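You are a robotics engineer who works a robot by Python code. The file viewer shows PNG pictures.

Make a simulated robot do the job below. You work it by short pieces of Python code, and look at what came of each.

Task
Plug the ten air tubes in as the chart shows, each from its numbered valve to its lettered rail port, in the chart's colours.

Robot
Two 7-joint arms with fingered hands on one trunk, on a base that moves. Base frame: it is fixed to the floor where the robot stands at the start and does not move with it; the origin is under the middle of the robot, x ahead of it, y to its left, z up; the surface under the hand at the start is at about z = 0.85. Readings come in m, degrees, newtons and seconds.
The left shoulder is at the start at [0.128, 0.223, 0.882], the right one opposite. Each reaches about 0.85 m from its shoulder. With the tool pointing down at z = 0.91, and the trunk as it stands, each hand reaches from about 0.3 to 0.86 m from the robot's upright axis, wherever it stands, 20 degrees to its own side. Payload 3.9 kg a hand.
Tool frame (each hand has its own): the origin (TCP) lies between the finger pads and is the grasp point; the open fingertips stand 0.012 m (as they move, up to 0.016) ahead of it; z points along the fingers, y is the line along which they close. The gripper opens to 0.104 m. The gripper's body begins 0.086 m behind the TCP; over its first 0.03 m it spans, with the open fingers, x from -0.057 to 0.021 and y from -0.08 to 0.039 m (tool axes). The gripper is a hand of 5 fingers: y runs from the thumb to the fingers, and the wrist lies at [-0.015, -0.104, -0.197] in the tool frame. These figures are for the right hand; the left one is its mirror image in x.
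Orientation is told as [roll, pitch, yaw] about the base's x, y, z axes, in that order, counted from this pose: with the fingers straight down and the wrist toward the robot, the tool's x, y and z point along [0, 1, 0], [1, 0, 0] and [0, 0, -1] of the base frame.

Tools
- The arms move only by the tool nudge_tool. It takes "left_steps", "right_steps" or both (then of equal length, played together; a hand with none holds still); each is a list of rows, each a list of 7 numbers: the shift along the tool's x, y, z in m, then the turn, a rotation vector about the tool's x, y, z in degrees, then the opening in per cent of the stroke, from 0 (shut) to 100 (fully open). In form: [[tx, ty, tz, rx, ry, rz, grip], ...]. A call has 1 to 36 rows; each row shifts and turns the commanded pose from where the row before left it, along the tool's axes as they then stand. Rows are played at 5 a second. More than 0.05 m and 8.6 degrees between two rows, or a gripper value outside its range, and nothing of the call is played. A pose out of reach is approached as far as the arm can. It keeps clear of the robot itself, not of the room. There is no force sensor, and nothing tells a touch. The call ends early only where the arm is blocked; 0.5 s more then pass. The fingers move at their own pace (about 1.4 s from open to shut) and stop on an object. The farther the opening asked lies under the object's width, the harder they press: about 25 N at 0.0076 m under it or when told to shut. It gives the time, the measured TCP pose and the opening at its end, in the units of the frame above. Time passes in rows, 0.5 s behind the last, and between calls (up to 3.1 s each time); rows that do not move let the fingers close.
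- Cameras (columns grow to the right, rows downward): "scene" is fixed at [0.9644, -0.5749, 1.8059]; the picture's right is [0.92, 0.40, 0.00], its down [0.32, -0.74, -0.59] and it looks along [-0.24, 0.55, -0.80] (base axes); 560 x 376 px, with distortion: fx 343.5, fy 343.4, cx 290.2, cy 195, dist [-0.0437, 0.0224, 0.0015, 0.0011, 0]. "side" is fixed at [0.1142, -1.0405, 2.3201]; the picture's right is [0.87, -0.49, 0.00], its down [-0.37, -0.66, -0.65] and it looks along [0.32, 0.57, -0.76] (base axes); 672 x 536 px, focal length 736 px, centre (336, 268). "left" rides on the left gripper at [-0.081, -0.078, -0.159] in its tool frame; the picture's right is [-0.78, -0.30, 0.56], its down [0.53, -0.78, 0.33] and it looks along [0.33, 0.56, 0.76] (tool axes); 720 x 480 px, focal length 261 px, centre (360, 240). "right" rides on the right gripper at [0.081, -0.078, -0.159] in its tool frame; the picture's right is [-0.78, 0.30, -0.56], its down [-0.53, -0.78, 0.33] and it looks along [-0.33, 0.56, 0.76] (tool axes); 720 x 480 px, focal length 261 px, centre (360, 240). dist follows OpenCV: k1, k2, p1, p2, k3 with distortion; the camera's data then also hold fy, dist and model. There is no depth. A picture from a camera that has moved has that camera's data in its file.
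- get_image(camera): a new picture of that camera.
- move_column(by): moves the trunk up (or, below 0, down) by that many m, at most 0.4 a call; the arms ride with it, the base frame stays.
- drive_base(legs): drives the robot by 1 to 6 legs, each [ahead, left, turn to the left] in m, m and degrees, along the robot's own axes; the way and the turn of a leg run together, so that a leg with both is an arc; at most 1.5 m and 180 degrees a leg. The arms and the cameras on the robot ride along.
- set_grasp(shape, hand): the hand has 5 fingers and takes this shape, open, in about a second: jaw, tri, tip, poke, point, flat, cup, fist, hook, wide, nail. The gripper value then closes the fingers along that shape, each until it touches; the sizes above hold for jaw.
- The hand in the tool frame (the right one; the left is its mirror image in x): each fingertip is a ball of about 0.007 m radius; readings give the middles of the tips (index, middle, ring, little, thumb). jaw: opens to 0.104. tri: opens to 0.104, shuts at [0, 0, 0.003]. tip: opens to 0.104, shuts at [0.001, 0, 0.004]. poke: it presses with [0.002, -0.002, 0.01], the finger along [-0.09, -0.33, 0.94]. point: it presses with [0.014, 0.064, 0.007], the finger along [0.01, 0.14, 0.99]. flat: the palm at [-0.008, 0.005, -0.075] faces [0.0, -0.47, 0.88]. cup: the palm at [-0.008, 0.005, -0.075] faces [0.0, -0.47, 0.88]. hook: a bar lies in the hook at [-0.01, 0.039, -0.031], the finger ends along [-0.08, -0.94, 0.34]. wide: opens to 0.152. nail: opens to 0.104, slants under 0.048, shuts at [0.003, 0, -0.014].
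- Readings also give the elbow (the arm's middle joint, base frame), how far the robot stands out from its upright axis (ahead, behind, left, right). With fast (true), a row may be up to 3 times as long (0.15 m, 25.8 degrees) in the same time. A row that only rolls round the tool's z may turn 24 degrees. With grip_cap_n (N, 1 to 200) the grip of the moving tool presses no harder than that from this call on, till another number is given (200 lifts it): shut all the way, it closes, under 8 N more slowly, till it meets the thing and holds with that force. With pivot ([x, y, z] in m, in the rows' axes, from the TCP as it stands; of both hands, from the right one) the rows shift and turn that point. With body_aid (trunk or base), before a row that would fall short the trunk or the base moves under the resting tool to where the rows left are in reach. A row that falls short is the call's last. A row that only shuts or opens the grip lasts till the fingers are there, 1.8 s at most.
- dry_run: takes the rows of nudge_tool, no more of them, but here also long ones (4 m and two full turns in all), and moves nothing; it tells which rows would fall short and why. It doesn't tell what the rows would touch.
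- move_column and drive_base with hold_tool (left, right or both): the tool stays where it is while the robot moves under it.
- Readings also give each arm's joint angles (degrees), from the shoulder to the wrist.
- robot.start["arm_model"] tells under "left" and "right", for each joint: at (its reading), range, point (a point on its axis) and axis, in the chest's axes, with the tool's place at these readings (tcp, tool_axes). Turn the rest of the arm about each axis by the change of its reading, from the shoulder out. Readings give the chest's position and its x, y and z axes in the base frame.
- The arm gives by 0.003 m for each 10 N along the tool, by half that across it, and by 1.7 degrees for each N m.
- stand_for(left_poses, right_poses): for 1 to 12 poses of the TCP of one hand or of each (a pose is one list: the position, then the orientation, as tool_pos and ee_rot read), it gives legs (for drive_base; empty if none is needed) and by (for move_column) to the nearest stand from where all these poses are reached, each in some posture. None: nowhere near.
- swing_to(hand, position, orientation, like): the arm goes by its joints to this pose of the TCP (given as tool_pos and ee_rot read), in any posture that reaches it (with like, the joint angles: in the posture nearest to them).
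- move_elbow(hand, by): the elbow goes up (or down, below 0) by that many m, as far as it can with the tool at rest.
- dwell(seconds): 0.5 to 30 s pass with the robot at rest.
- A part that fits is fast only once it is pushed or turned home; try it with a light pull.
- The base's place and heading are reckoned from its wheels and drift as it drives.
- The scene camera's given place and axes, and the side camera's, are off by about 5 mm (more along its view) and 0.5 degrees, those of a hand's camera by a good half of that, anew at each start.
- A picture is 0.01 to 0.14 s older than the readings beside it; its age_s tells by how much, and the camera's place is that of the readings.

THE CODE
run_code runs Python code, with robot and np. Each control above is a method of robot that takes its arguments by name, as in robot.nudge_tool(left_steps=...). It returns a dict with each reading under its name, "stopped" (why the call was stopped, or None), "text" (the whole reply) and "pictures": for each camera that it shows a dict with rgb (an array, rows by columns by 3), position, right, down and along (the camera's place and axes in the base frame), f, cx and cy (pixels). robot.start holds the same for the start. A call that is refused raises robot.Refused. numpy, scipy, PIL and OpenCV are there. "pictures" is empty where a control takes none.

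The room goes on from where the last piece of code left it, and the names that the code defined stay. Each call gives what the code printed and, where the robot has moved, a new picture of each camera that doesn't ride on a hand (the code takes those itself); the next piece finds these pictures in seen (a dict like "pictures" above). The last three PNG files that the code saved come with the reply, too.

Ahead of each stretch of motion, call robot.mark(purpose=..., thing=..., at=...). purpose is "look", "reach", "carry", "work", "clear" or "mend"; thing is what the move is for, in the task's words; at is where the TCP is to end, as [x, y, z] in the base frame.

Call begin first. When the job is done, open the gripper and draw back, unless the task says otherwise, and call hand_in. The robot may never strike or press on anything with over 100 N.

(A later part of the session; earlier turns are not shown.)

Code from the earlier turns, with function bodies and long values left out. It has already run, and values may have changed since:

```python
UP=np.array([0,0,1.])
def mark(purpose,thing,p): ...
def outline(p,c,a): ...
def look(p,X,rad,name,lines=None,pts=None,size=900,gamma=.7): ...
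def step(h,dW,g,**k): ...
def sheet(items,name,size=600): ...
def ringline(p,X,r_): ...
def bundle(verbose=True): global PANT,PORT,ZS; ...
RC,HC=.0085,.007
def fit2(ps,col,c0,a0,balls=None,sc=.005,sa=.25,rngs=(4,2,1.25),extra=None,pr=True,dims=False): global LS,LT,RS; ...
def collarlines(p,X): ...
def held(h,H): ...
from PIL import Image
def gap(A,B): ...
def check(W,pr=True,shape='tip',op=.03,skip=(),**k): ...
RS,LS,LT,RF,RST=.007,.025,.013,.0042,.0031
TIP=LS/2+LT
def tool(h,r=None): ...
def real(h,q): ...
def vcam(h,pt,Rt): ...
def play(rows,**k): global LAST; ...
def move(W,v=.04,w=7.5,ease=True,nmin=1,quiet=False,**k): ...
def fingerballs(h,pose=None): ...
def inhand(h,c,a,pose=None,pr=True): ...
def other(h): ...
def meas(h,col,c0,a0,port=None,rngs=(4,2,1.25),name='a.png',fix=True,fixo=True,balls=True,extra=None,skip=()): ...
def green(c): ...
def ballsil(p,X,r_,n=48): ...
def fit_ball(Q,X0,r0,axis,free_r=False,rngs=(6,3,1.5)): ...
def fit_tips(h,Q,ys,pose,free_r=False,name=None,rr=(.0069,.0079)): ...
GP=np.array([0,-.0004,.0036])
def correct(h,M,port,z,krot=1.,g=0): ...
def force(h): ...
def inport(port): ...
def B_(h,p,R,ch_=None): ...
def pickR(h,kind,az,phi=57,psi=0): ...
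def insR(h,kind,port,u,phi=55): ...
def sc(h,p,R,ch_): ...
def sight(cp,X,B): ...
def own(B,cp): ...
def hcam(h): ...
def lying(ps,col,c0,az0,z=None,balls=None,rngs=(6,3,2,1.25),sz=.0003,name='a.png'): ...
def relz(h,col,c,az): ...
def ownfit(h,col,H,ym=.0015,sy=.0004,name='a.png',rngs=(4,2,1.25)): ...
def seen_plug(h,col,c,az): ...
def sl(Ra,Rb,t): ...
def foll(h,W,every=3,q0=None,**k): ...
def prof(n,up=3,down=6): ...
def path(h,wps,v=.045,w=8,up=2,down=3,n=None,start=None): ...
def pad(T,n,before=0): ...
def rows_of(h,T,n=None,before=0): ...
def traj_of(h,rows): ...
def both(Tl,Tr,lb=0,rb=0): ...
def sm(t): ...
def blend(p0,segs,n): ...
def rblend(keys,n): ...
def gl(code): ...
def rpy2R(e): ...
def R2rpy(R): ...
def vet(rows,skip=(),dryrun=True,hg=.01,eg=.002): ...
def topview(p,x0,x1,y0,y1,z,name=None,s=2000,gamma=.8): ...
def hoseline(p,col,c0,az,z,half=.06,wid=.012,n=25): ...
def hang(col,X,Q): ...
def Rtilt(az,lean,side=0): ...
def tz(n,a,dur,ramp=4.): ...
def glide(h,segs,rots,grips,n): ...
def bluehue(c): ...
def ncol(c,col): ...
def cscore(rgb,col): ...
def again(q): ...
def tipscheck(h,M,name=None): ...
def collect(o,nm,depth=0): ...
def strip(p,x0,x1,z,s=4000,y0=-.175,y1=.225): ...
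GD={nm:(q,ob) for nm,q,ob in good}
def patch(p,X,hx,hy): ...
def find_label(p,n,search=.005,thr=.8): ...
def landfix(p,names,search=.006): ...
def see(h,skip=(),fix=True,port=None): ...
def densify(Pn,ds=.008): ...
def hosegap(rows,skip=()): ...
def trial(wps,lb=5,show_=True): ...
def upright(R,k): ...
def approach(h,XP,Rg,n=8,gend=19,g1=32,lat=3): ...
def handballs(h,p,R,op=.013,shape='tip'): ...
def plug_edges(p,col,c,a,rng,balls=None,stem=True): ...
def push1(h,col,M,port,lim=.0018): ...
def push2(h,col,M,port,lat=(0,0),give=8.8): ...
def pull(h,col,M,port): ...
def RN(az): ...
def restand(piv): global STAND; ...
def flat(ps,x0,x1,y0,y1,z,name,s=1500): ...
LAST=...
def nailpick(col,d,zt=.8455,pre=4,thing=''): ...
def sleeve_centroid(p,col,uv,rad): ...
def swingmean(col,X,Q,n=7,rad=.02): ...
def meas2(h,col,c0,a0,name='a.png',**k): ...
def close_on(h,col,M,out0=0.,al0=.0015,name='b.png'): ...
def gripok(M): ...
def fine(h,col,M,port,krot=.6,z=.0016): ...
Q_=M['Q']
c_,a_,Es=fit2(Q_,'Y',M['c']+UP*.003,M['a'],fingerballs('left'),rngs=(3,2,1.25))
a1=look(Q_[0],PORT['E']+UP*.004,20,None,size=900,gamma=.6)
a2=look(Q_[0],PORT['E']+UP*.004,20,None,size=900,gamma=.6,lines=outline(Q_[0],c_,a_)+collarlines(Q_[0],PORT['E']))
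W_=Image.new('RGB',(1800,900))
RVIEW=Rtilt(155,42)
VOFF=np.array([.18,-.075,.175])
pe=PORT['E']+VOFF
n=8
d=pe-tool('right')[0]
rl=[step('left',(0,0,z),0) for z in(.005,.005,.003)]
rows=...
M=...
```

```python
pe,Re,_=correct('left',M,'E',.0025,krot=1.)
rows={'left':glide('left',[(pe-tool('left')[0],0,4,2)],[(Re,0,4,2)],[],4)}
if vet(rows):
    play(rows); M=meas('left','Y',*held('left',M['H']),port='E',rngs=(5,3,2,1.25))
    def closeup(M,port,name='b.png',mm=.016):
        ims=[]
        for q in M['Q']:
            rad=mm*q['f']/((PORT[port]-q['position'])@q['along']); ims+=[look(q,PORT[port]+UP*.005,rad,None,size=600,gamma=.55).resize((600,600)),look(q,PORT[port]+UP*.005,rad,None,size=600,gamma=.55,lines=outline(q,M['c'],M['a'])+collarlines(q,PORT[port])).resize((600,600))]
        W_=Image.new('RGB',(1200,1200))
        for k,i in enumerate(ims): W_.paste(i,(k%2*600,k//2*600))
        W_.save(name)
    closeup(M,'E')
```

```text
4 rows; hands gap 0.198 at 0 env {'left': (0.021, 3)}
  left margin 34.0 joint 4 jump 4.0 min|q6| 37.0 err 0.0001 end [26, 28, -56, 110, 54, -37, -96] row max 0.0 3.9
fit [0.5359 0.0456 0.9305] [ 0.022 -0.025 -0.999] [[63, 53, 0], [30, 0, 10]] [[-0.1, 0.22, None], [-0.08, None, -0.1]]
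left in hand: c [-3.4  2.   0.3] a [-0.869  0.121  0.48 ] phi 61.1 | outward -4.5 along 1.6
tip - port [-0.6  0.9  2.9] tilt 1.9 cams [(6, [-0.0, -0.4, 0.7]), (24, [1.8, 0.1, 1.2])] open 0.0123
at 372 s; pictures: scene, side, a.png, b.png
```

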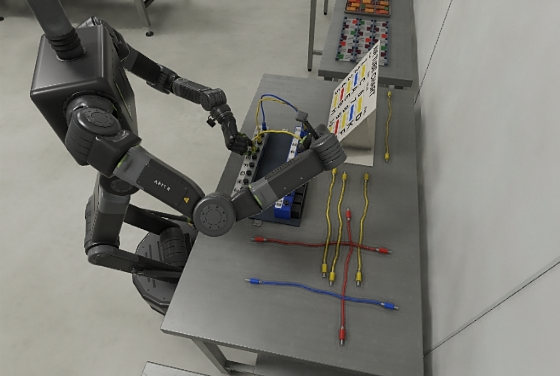

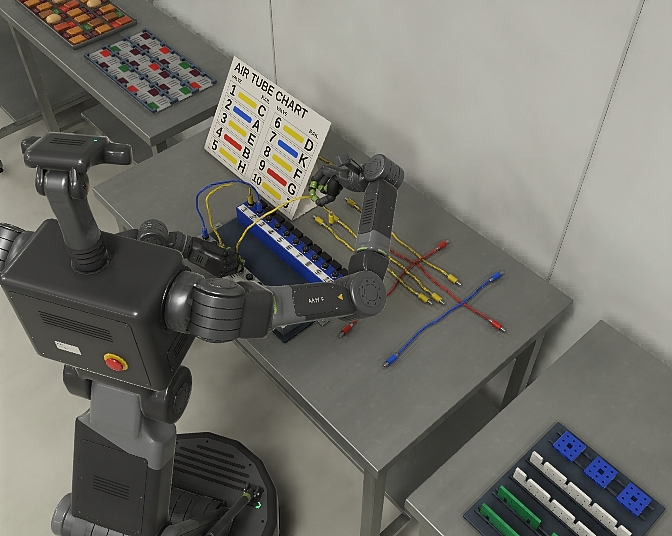

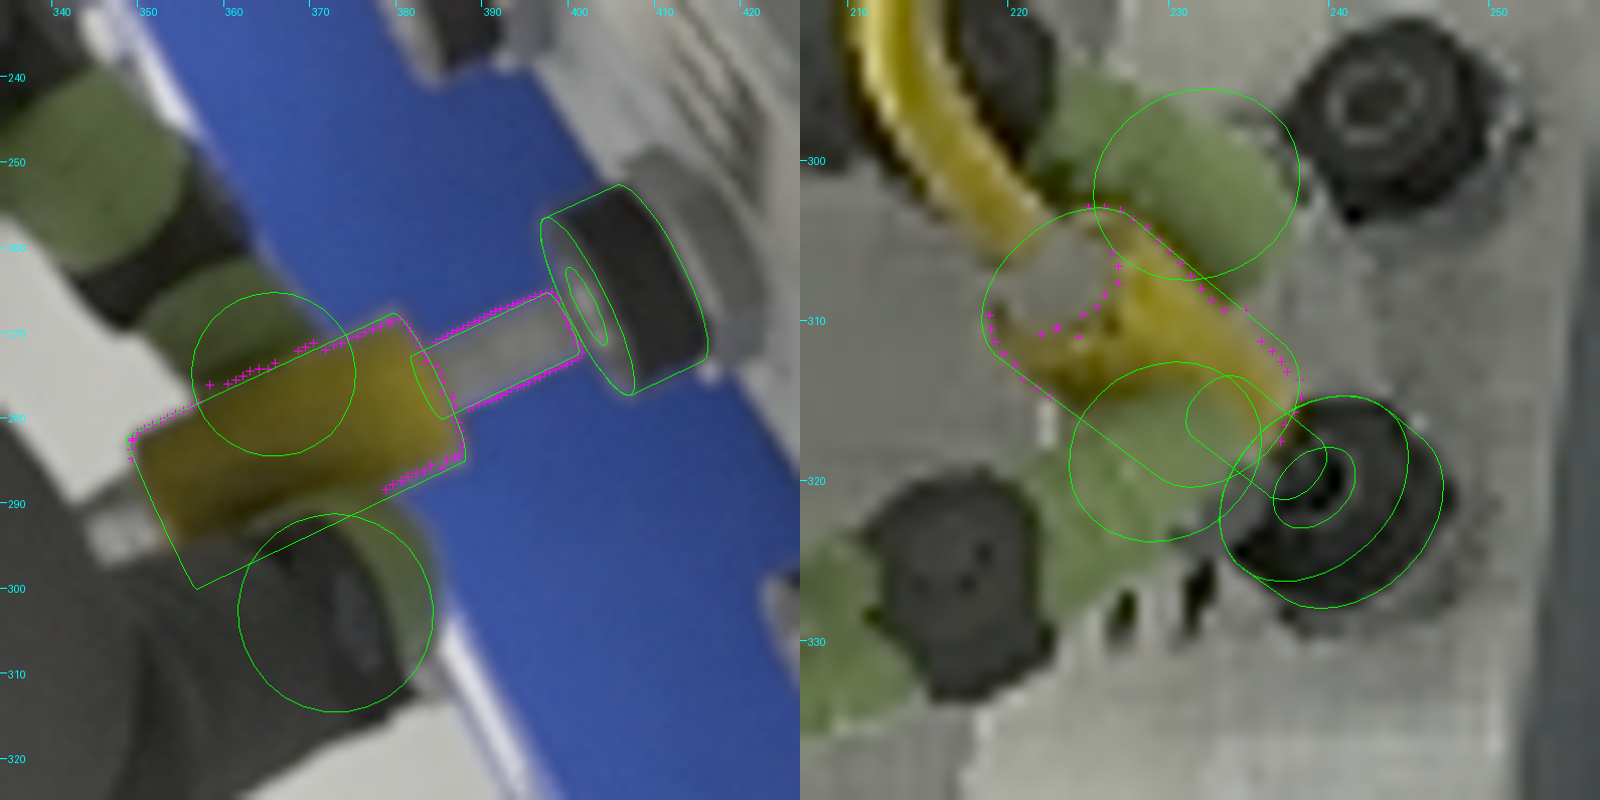

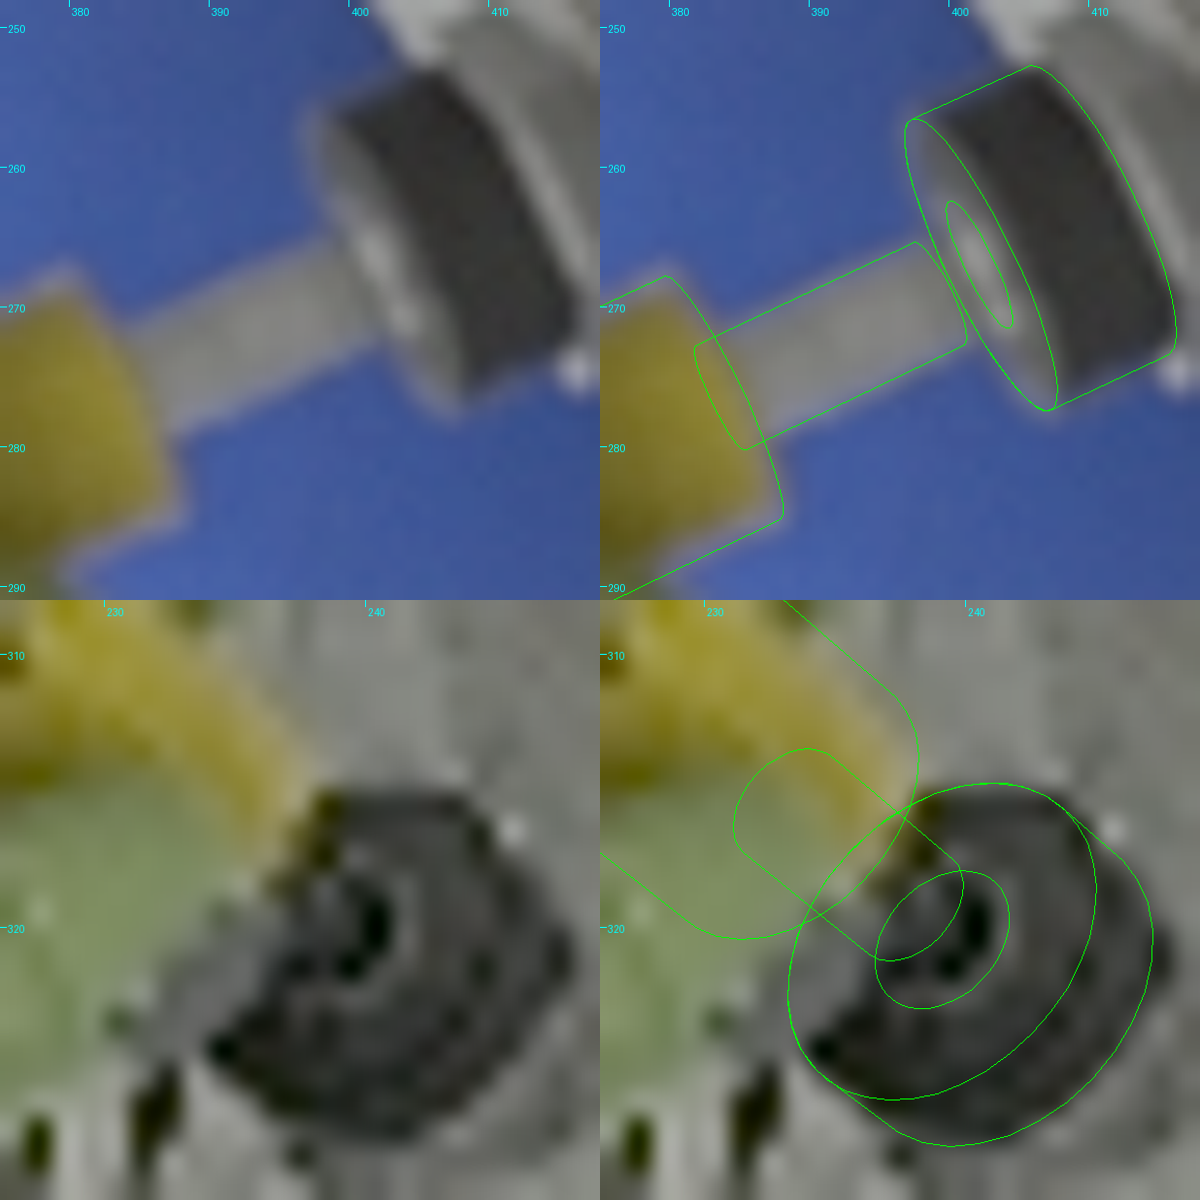

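```python
mark('work','yellow tube into port E',tool('left')[0]-UP*.006)
play({'left':[step('left',(.0005,-.0007,-.0012),0),step('left',(0,0,-.002),0),step('left',(0,0,-.0028),0)]})
M=meas('left','Y',M['c']+[.0005,-.0007,-.005],M['a'],port='E',rngs=(5,3,2,1.25),fix=False,fixo=False); M['give']=force('left'); closeup(M,'E')
```

```text
fit [0.5369 0.045  0.9256] [ 0.03  -0.052 -0.998] [[65, 29, 0], [29, 0, 9]] [[-0.1, 0.17, None], [-0.13, None, 0.04]]
left in hand: c [-2.9  2.1  0.2] a [-0.861  0.145  0.487] phi 60.5 | outward -4.4 along 1.2
tip - port [ 0.6 -0.3 -1.9] tilt 3.4 cams [(6, [0.6, -1.3, -0.4]), (24, [1.8, 0.2, 1.2])] open 0.0123
give [0.4 0.3 0.7] turn [-0.12  0.01  0.1 ]
at 373 s; pictures: scene, side, a.png, b.png
```

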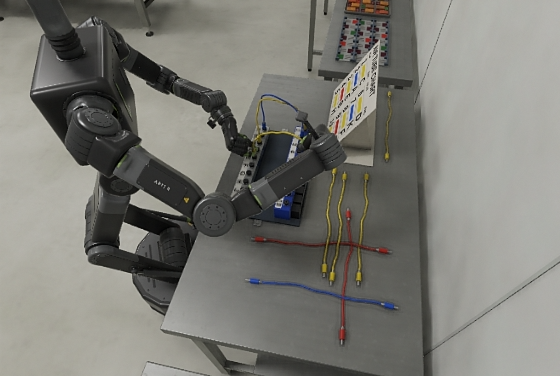

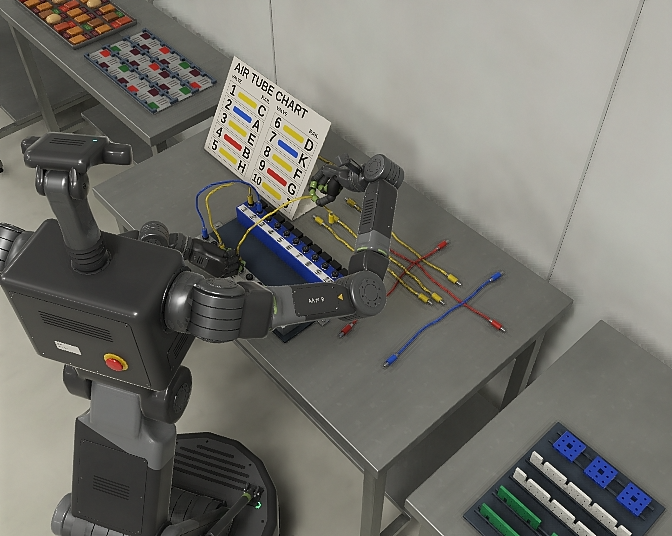

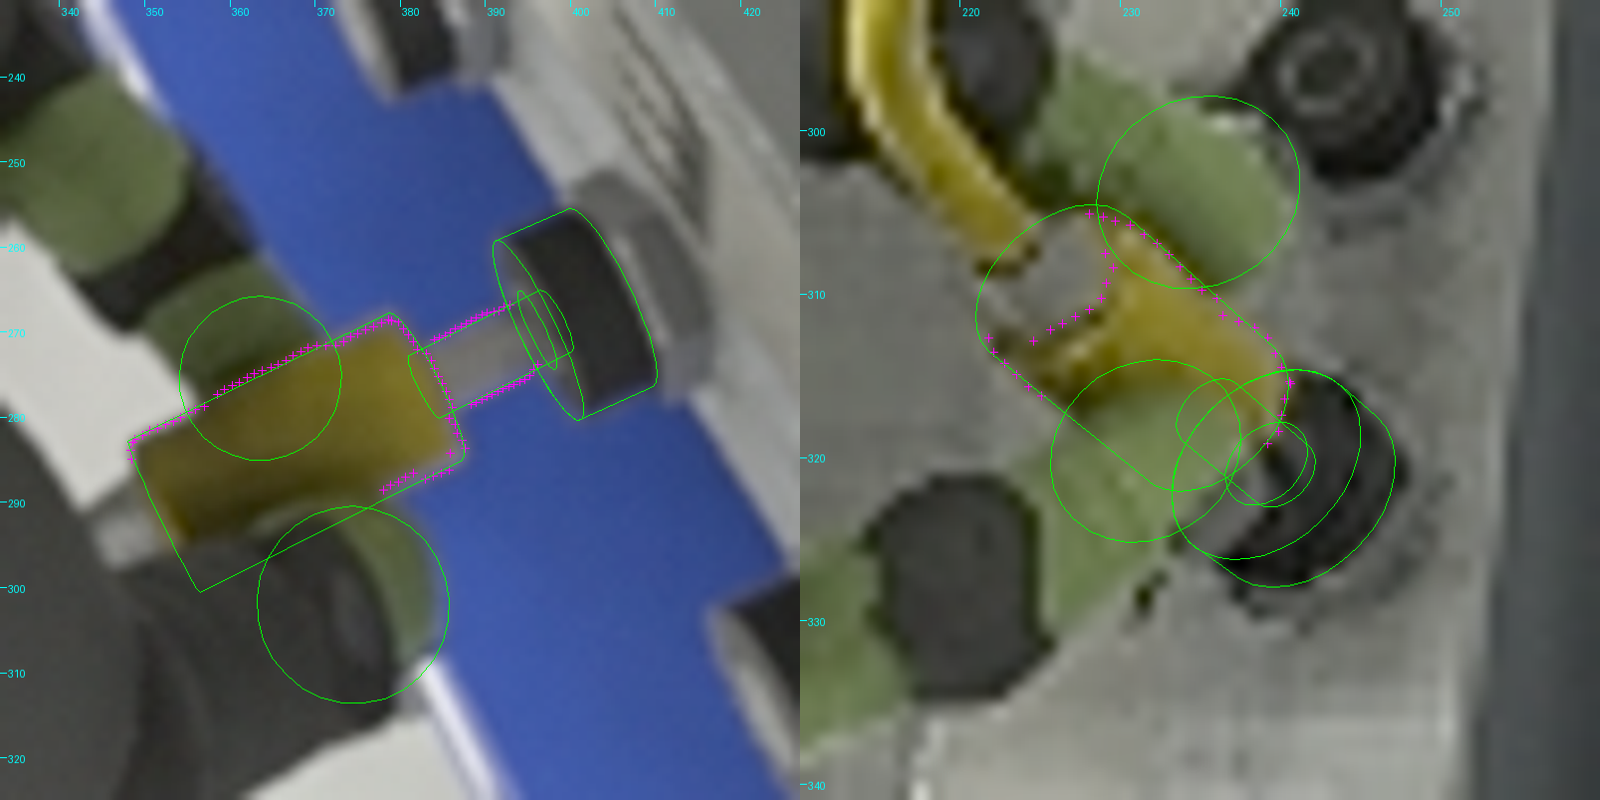

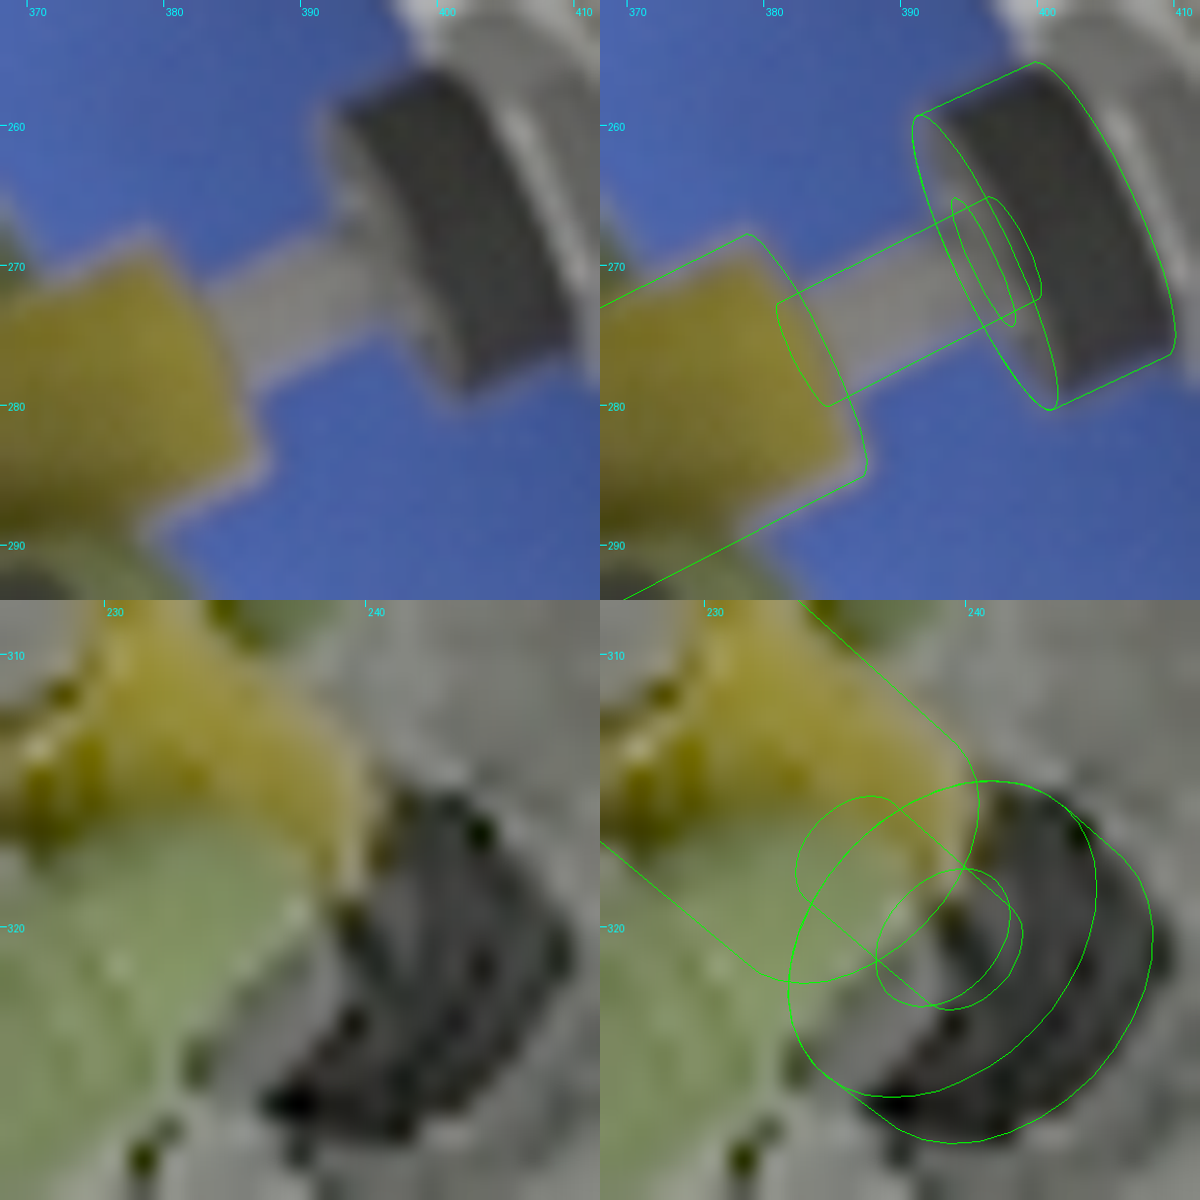

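```python
play({'left':[step('left',(0,-.0004,-.0025),0),step('left',(0,-.0004,-.0025),0),step('left',(0,0,-.002),0)]})
M=meas('left','Y',M['c']+[0,-.0005,-.004],M['a'],port='E',rngs=(6,3,2,1.25),fix=False,fixo=False,extra=inport('E')); M['give']=force('left')
```

```text
fit [0.5374 0.0425 0.9214] [-0.008  0.036 -0.999] [[67, 17, 0], [28, 0, 10]] [[-0.04, 0.08, None], [-0.05, None, -0.01]]
left in hand: c [-1.4  3.  -0.3] a [-0.89   0.059  0.452] phi 63.1 | outward -4.1 along -0.3
tip - port [ 0.1 -0.6 -6.2] tilt 2.1 cams [(4, [-0.4, -1.3, -0.8]), (24, [1.7, 0.1, 1.2])] open 0.0104
give [ 0.6 -0.3  2. ] turn [-0.21 -0.12 -0.  ]
at 374 s; pictures: scene, side, a.png
```

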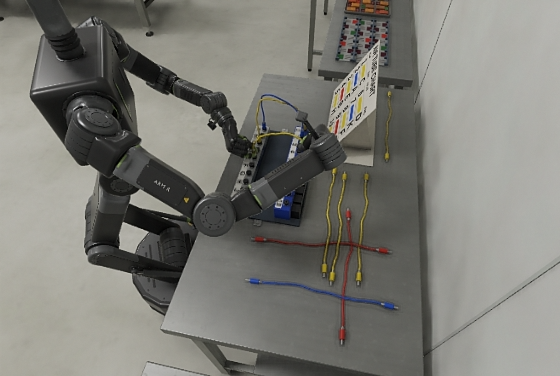

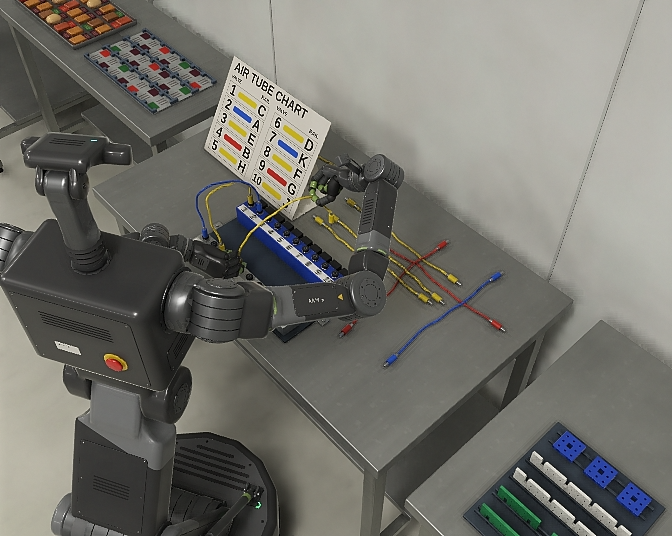

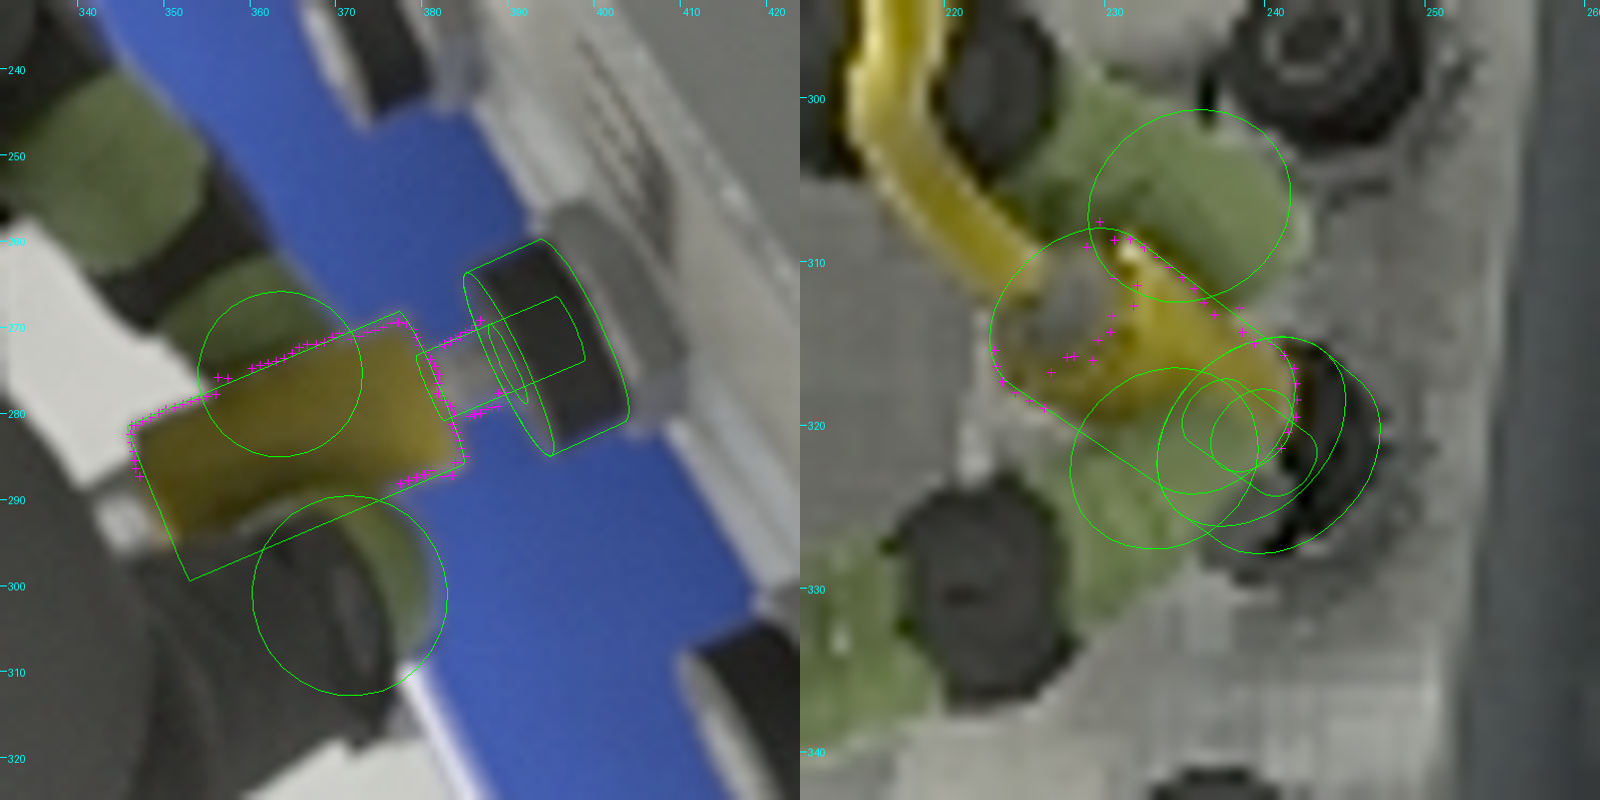

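```python
pt,Rt=M['pose']; nn=np.cross(-UP,Rt[:,1]); nn/=np.linalg.norm(nn); nn*=np.sign(nn@Rt[:,2])
tgt=np.r_[PORT['E'][:2],M['c'][2]+.0025]-nn*.001-Rt@(GP+[0,.0015,0]); d=tgt-(tool('left')[0]+UP*.0018); print(d*1e3)
mark('mend','yellow tube in port E',tgt)
play({'left':[step('left',(0,0,.0018),0),step('left',(0,0,0),19),step('left',d*.6,19),step('left',d*.4,19)]})
M=meas('left','Y',M['c'],M['a'],port='E',rngs=(6,3,2,1.25),extra=inport('E'))
```

```text
[-4.8485 -0.5434  3.0631]
fit [0.5377 0.0432 0.9213] [-0.014  0.035 -0.999] [[79, 15, 0], [35, 0, 10]] [[-0.12, -0.01, None], [-0.0, None, 0.06]]
left in hand: c [-1.   2.9  7. ] a [-0.891  0.063  0.449] phi 63.3 | outward 2.6 along 2.6
tip - port [ 0.2  0.  -6.3] tilt 2.2 cams [(5, [-1.2, -1.0, 0.8]), (23, [1.8, 0.1, 1.2])] open 0.0189
at 376 s; pictures: scene, side, a.png
```

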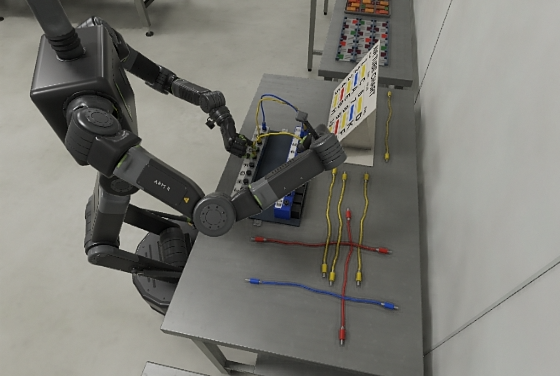

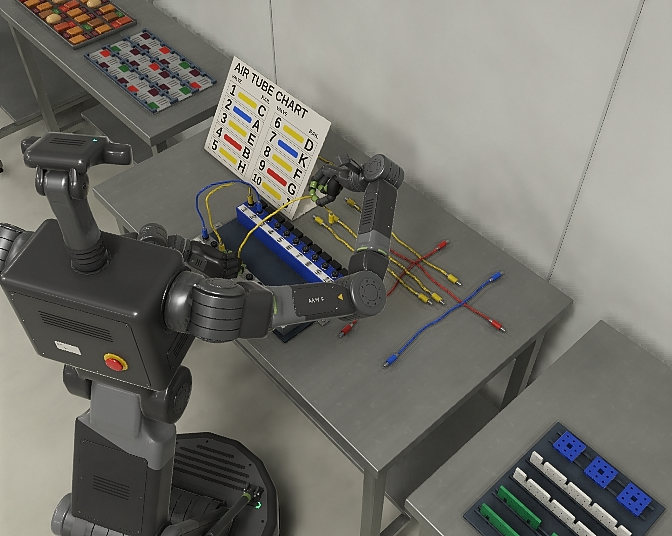

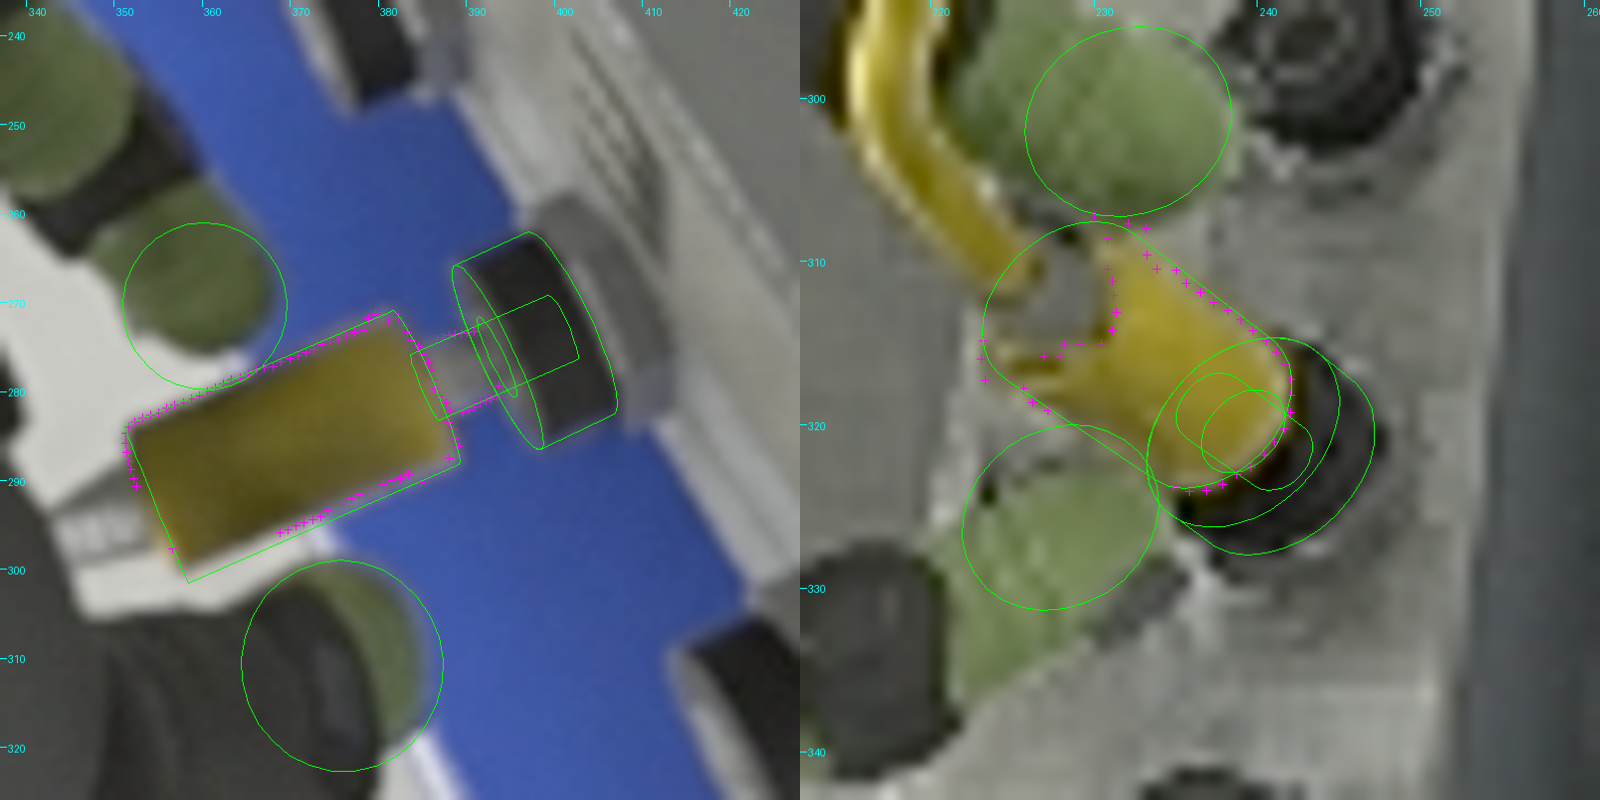

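```python
TC=tipscheck('left',M,'b.png')
```

```text
tip [ 1.3 20.3  5.4] 6.9 [28, 18]
tip [  2.  -15.4   5.6] 7.91 [22, 18]
plug outward of index, thumb [ 0.4 -0.1] along [1.7 4.4] y -0.7
at 376 s; pictures: b.png
```

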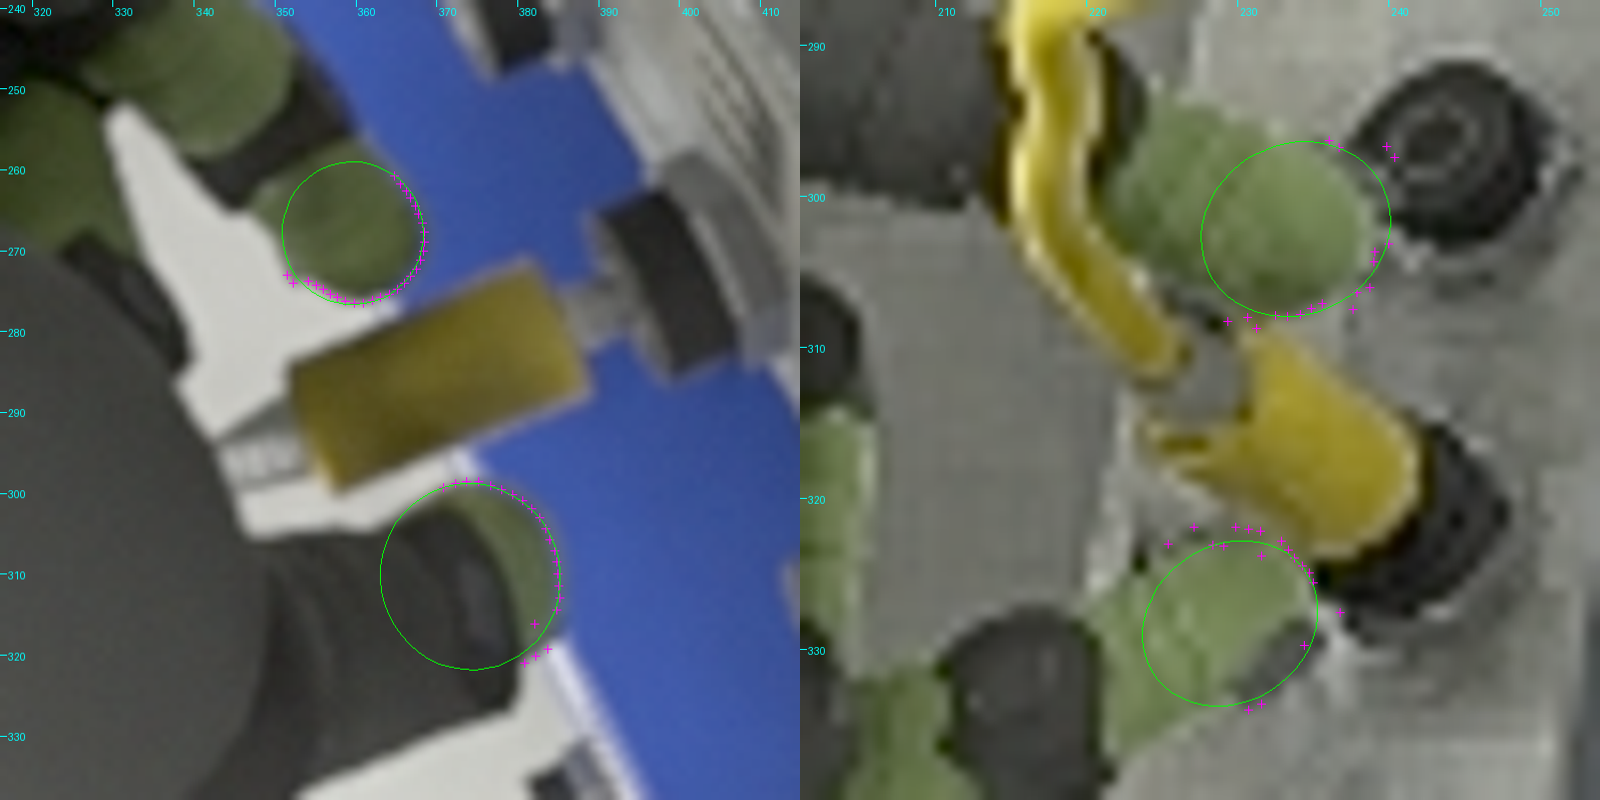

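```python
mark('work','yellow tube into port E',tool('left')[0]-UP*.014)
play({'left':[step('left',(0,.0004,0),19),step('left',(0,0,0),0)]},grip_cap_n=25)
M['give']=np.zeros(3); M=push2('left','Y',M,'E',give=8.3)
if M['err'][2]<-.0118: M=pull('left','Y',M,'E')
```

```text
push 14.6
fit [0.5369 0.0429 0.9188] [-0.003  0.074 -0.997] [[35, 7, 0], [25, 0, 10]] [[-0.1, -0.1, None], [-0.05, None, -0.0]]
left in hand: c [0.7 2.2 5.3] a [-0.897  0.013  0.442] phi 63.7 | outward 1.8 along 0.1
tip - port [-0.2  0.8 -8.8] tilt 4.3 cams [(4, [0.2, -0.7, 0.9]), (23, [0.9, 1.2, 1.5])] open 0.0073
give [-0.  -1.1  9.6] turn [-0.58 -0.99 -0.27]
at 379 s; pictures: scene, side, b.png
```

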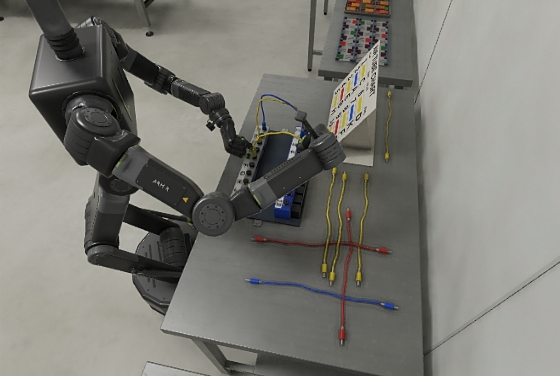

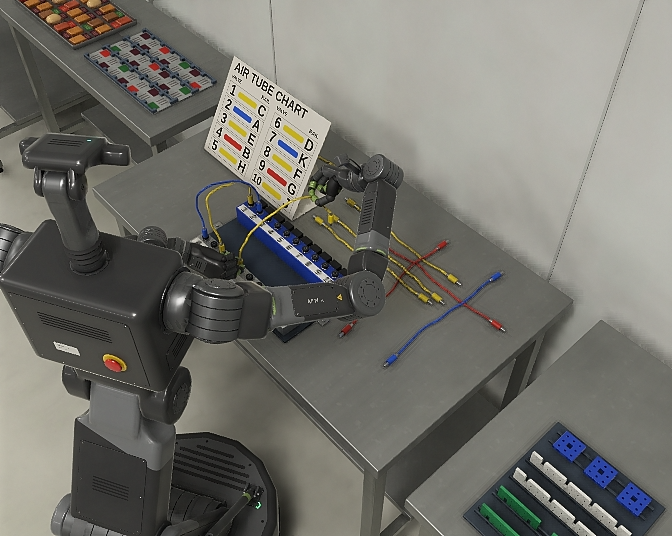

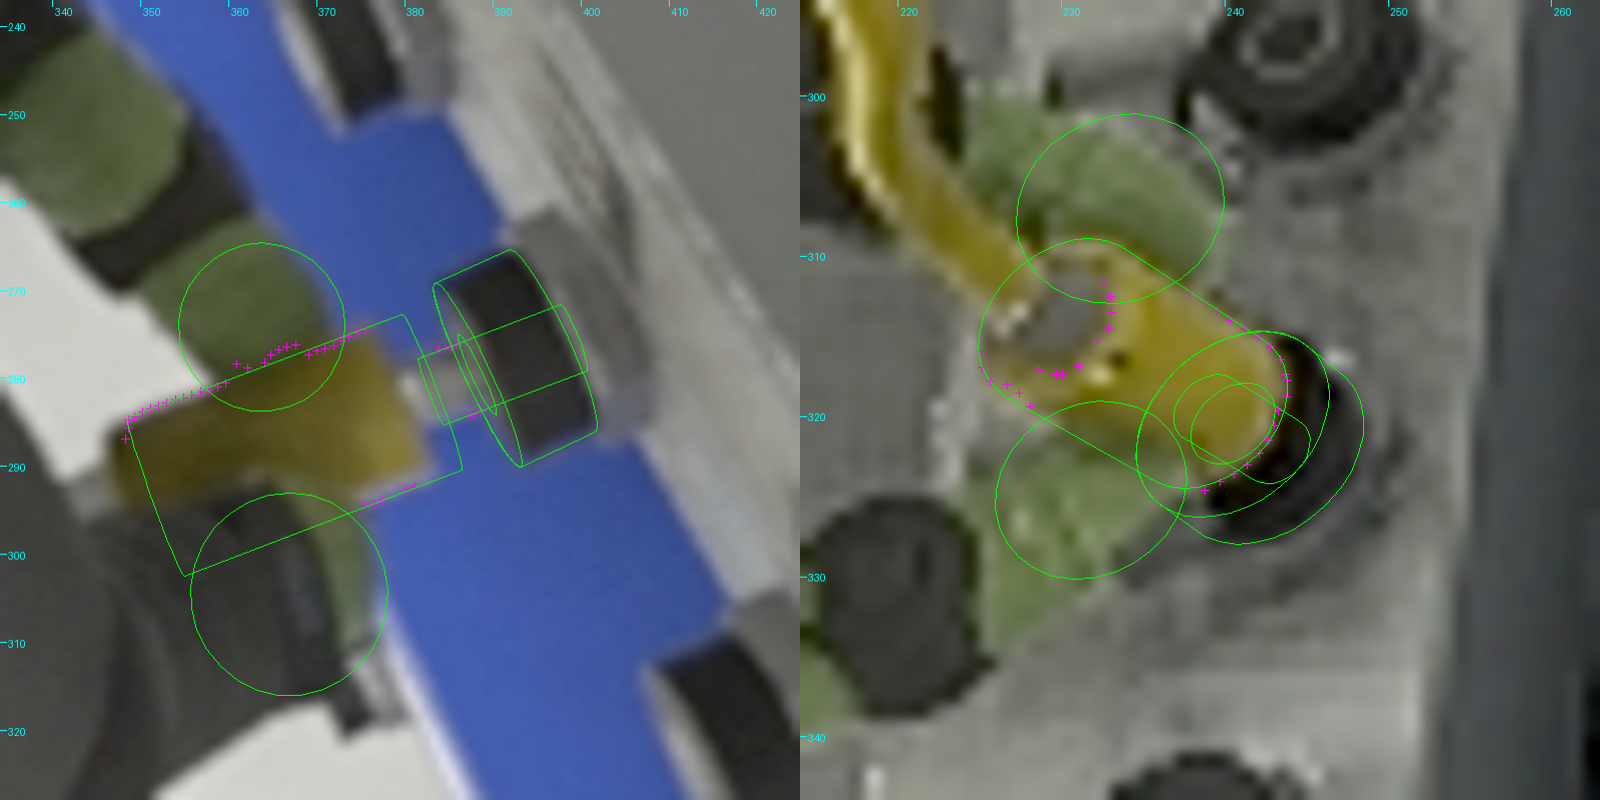

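```python
Q_=M['Q']; c_,a_,Es=fit2(Q_,'Y',M['c']+UP*.002,M['a'],fingerballs('left'),rngs=(3,2,1.25),extra=inport('E')); print(((c_+a_*TIP-PORT['E'])*1e3).round(1),((c_-PORT['E'])*1e3).round(1)); M['c'],M['a']=c_,a_; inhand('left',c_,a_)
print(np.array(LAST['left_fingertips'])[[0,4]]*1e3)
sheet([(q,c_,.034*q['f']/((c_-q['position'])@q['along']),outline(q,c_,a_),E) for q,E in zip(Q_,Es)],'a.png',800); TC=tipscheck('left',M,'b.png')
```

```text
fit [0.5381 0.0421 0.9211] [-0.024  0.085 -0.996] [[42, 17, 0], [43, 0, 10]] [[-0.01, -0.01, None], [-0.1, None, 0.08]]
[ 0.4  0.2 -6.4] [ 1. -2. 19.]
left in hand: c [3.4 2.8 5.3] a [-0.906  0.004  0.423] phi 65.0 | outward 2.9 along -2.4
[[ -1.2  12.3   3.2]
 [  4.2 -10.4   2.1]]
tip [ 0.6 15.6  5.4] 6.89 [22, 19]
tip [ 5.6 -8.7  4.4] 7.9 [19, 16]
plug outward of index, thumb [ 1.  -0.2] along [-2.6  2.4] y -1.4
at 379 s; pictures: a.png, b.png
```

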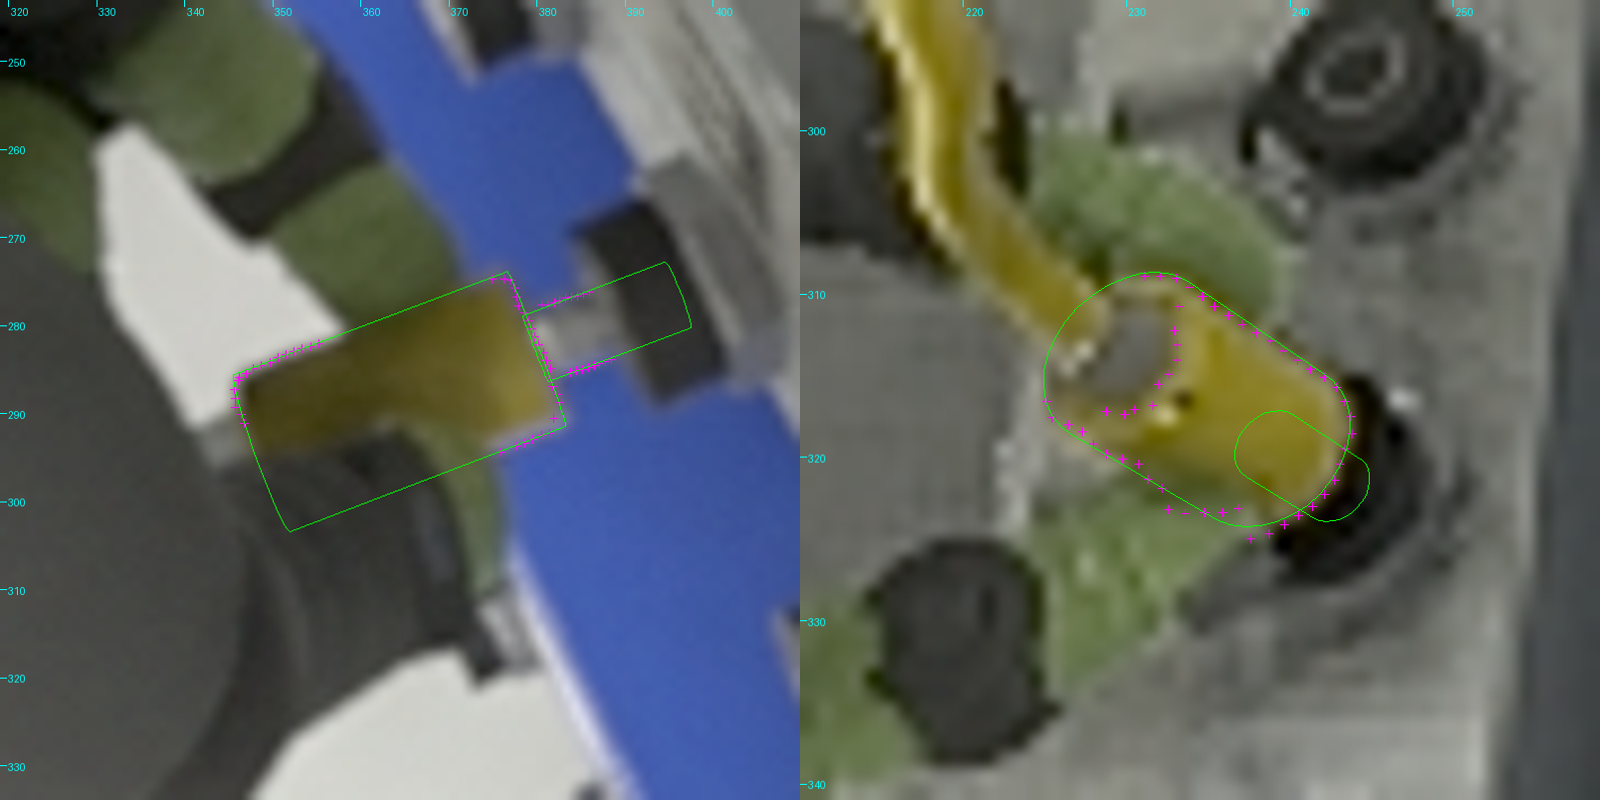

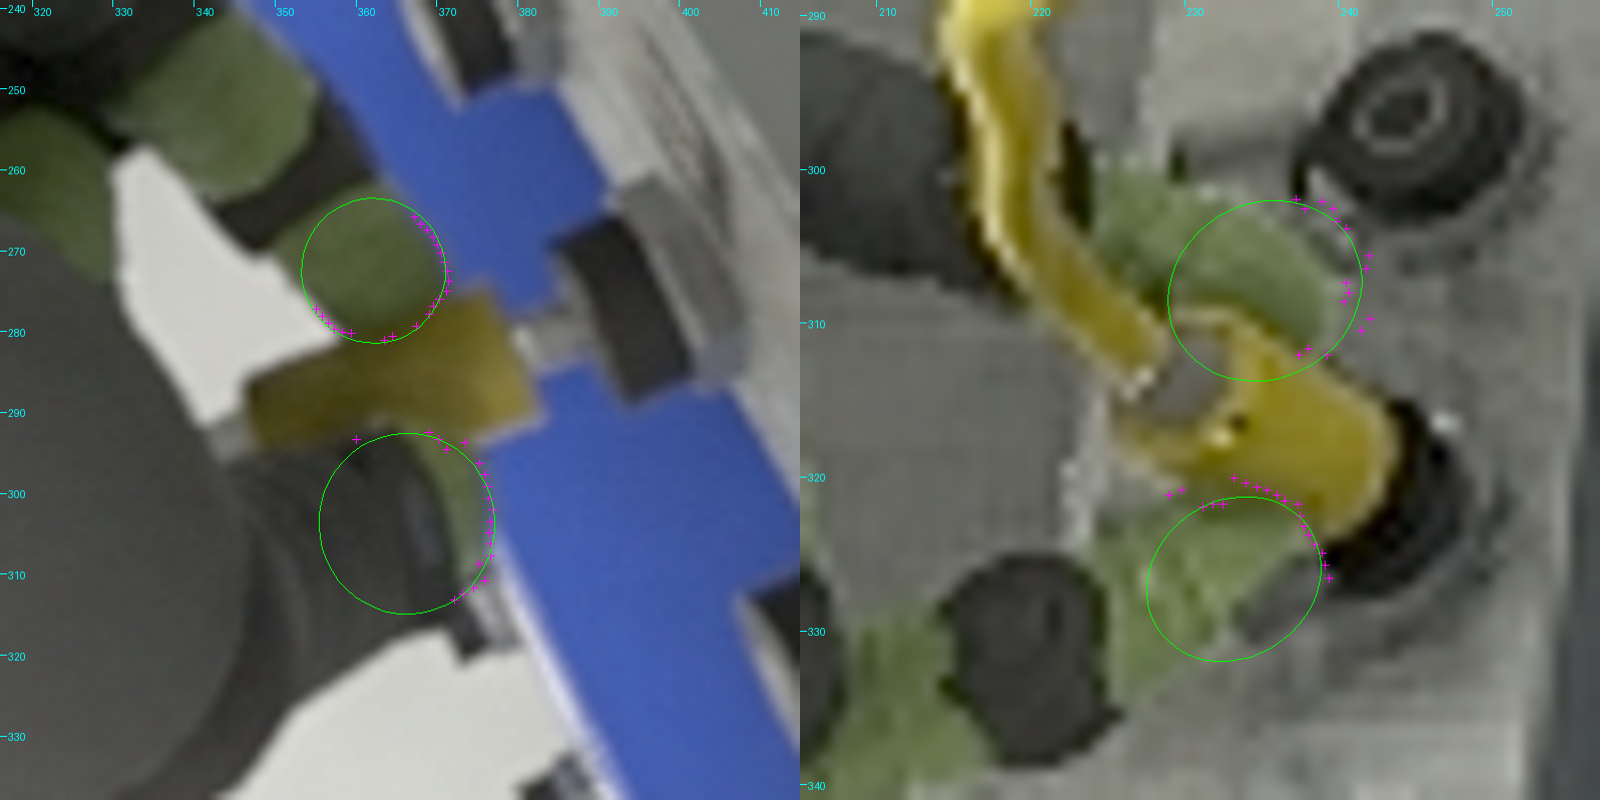

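```python
play({'left':[step('left',(-.0004,.0012,.003),0),step('left',(-.0004,.0013,.0015),0)]})
M=meas('left','Y',PORT['E']+UP*.019,-UP,port='E',rngs=(6,3,2,1.25),fix=False,fixo=False,extra=inport('E')); M['give']=force('left'); print('sleeve off axis',((M['c']-PORT['E'])*1e3).round(1))
```

```text
fit [0.5382 0.0419 0.9209] [-0.044  0.089 -0.995] [[37, 16, 0], [41, 0, 10]] [[0.03, -0.01, None], [-0.04, None, -0.15]]
left in hand: c [3.1 3.4 6.3] a [-0.912  0.     0.409] phi 65.8 | outward 3.7 along -1.7
tip - port [ 0.   0.2 -6.5] tilt 5.7 cams [(4, [-0.4, -0.8, -0.4]), (25, [0.4, 1.0, 0.8])] open 0.0073
give [ 0.2 -3.2  5.8] turn [-0.58 -0.71 -0.44]
sleeve off axis [ 1.2 -2.1 18.8]
at 380 s; pictures: scene, side, a.png
```

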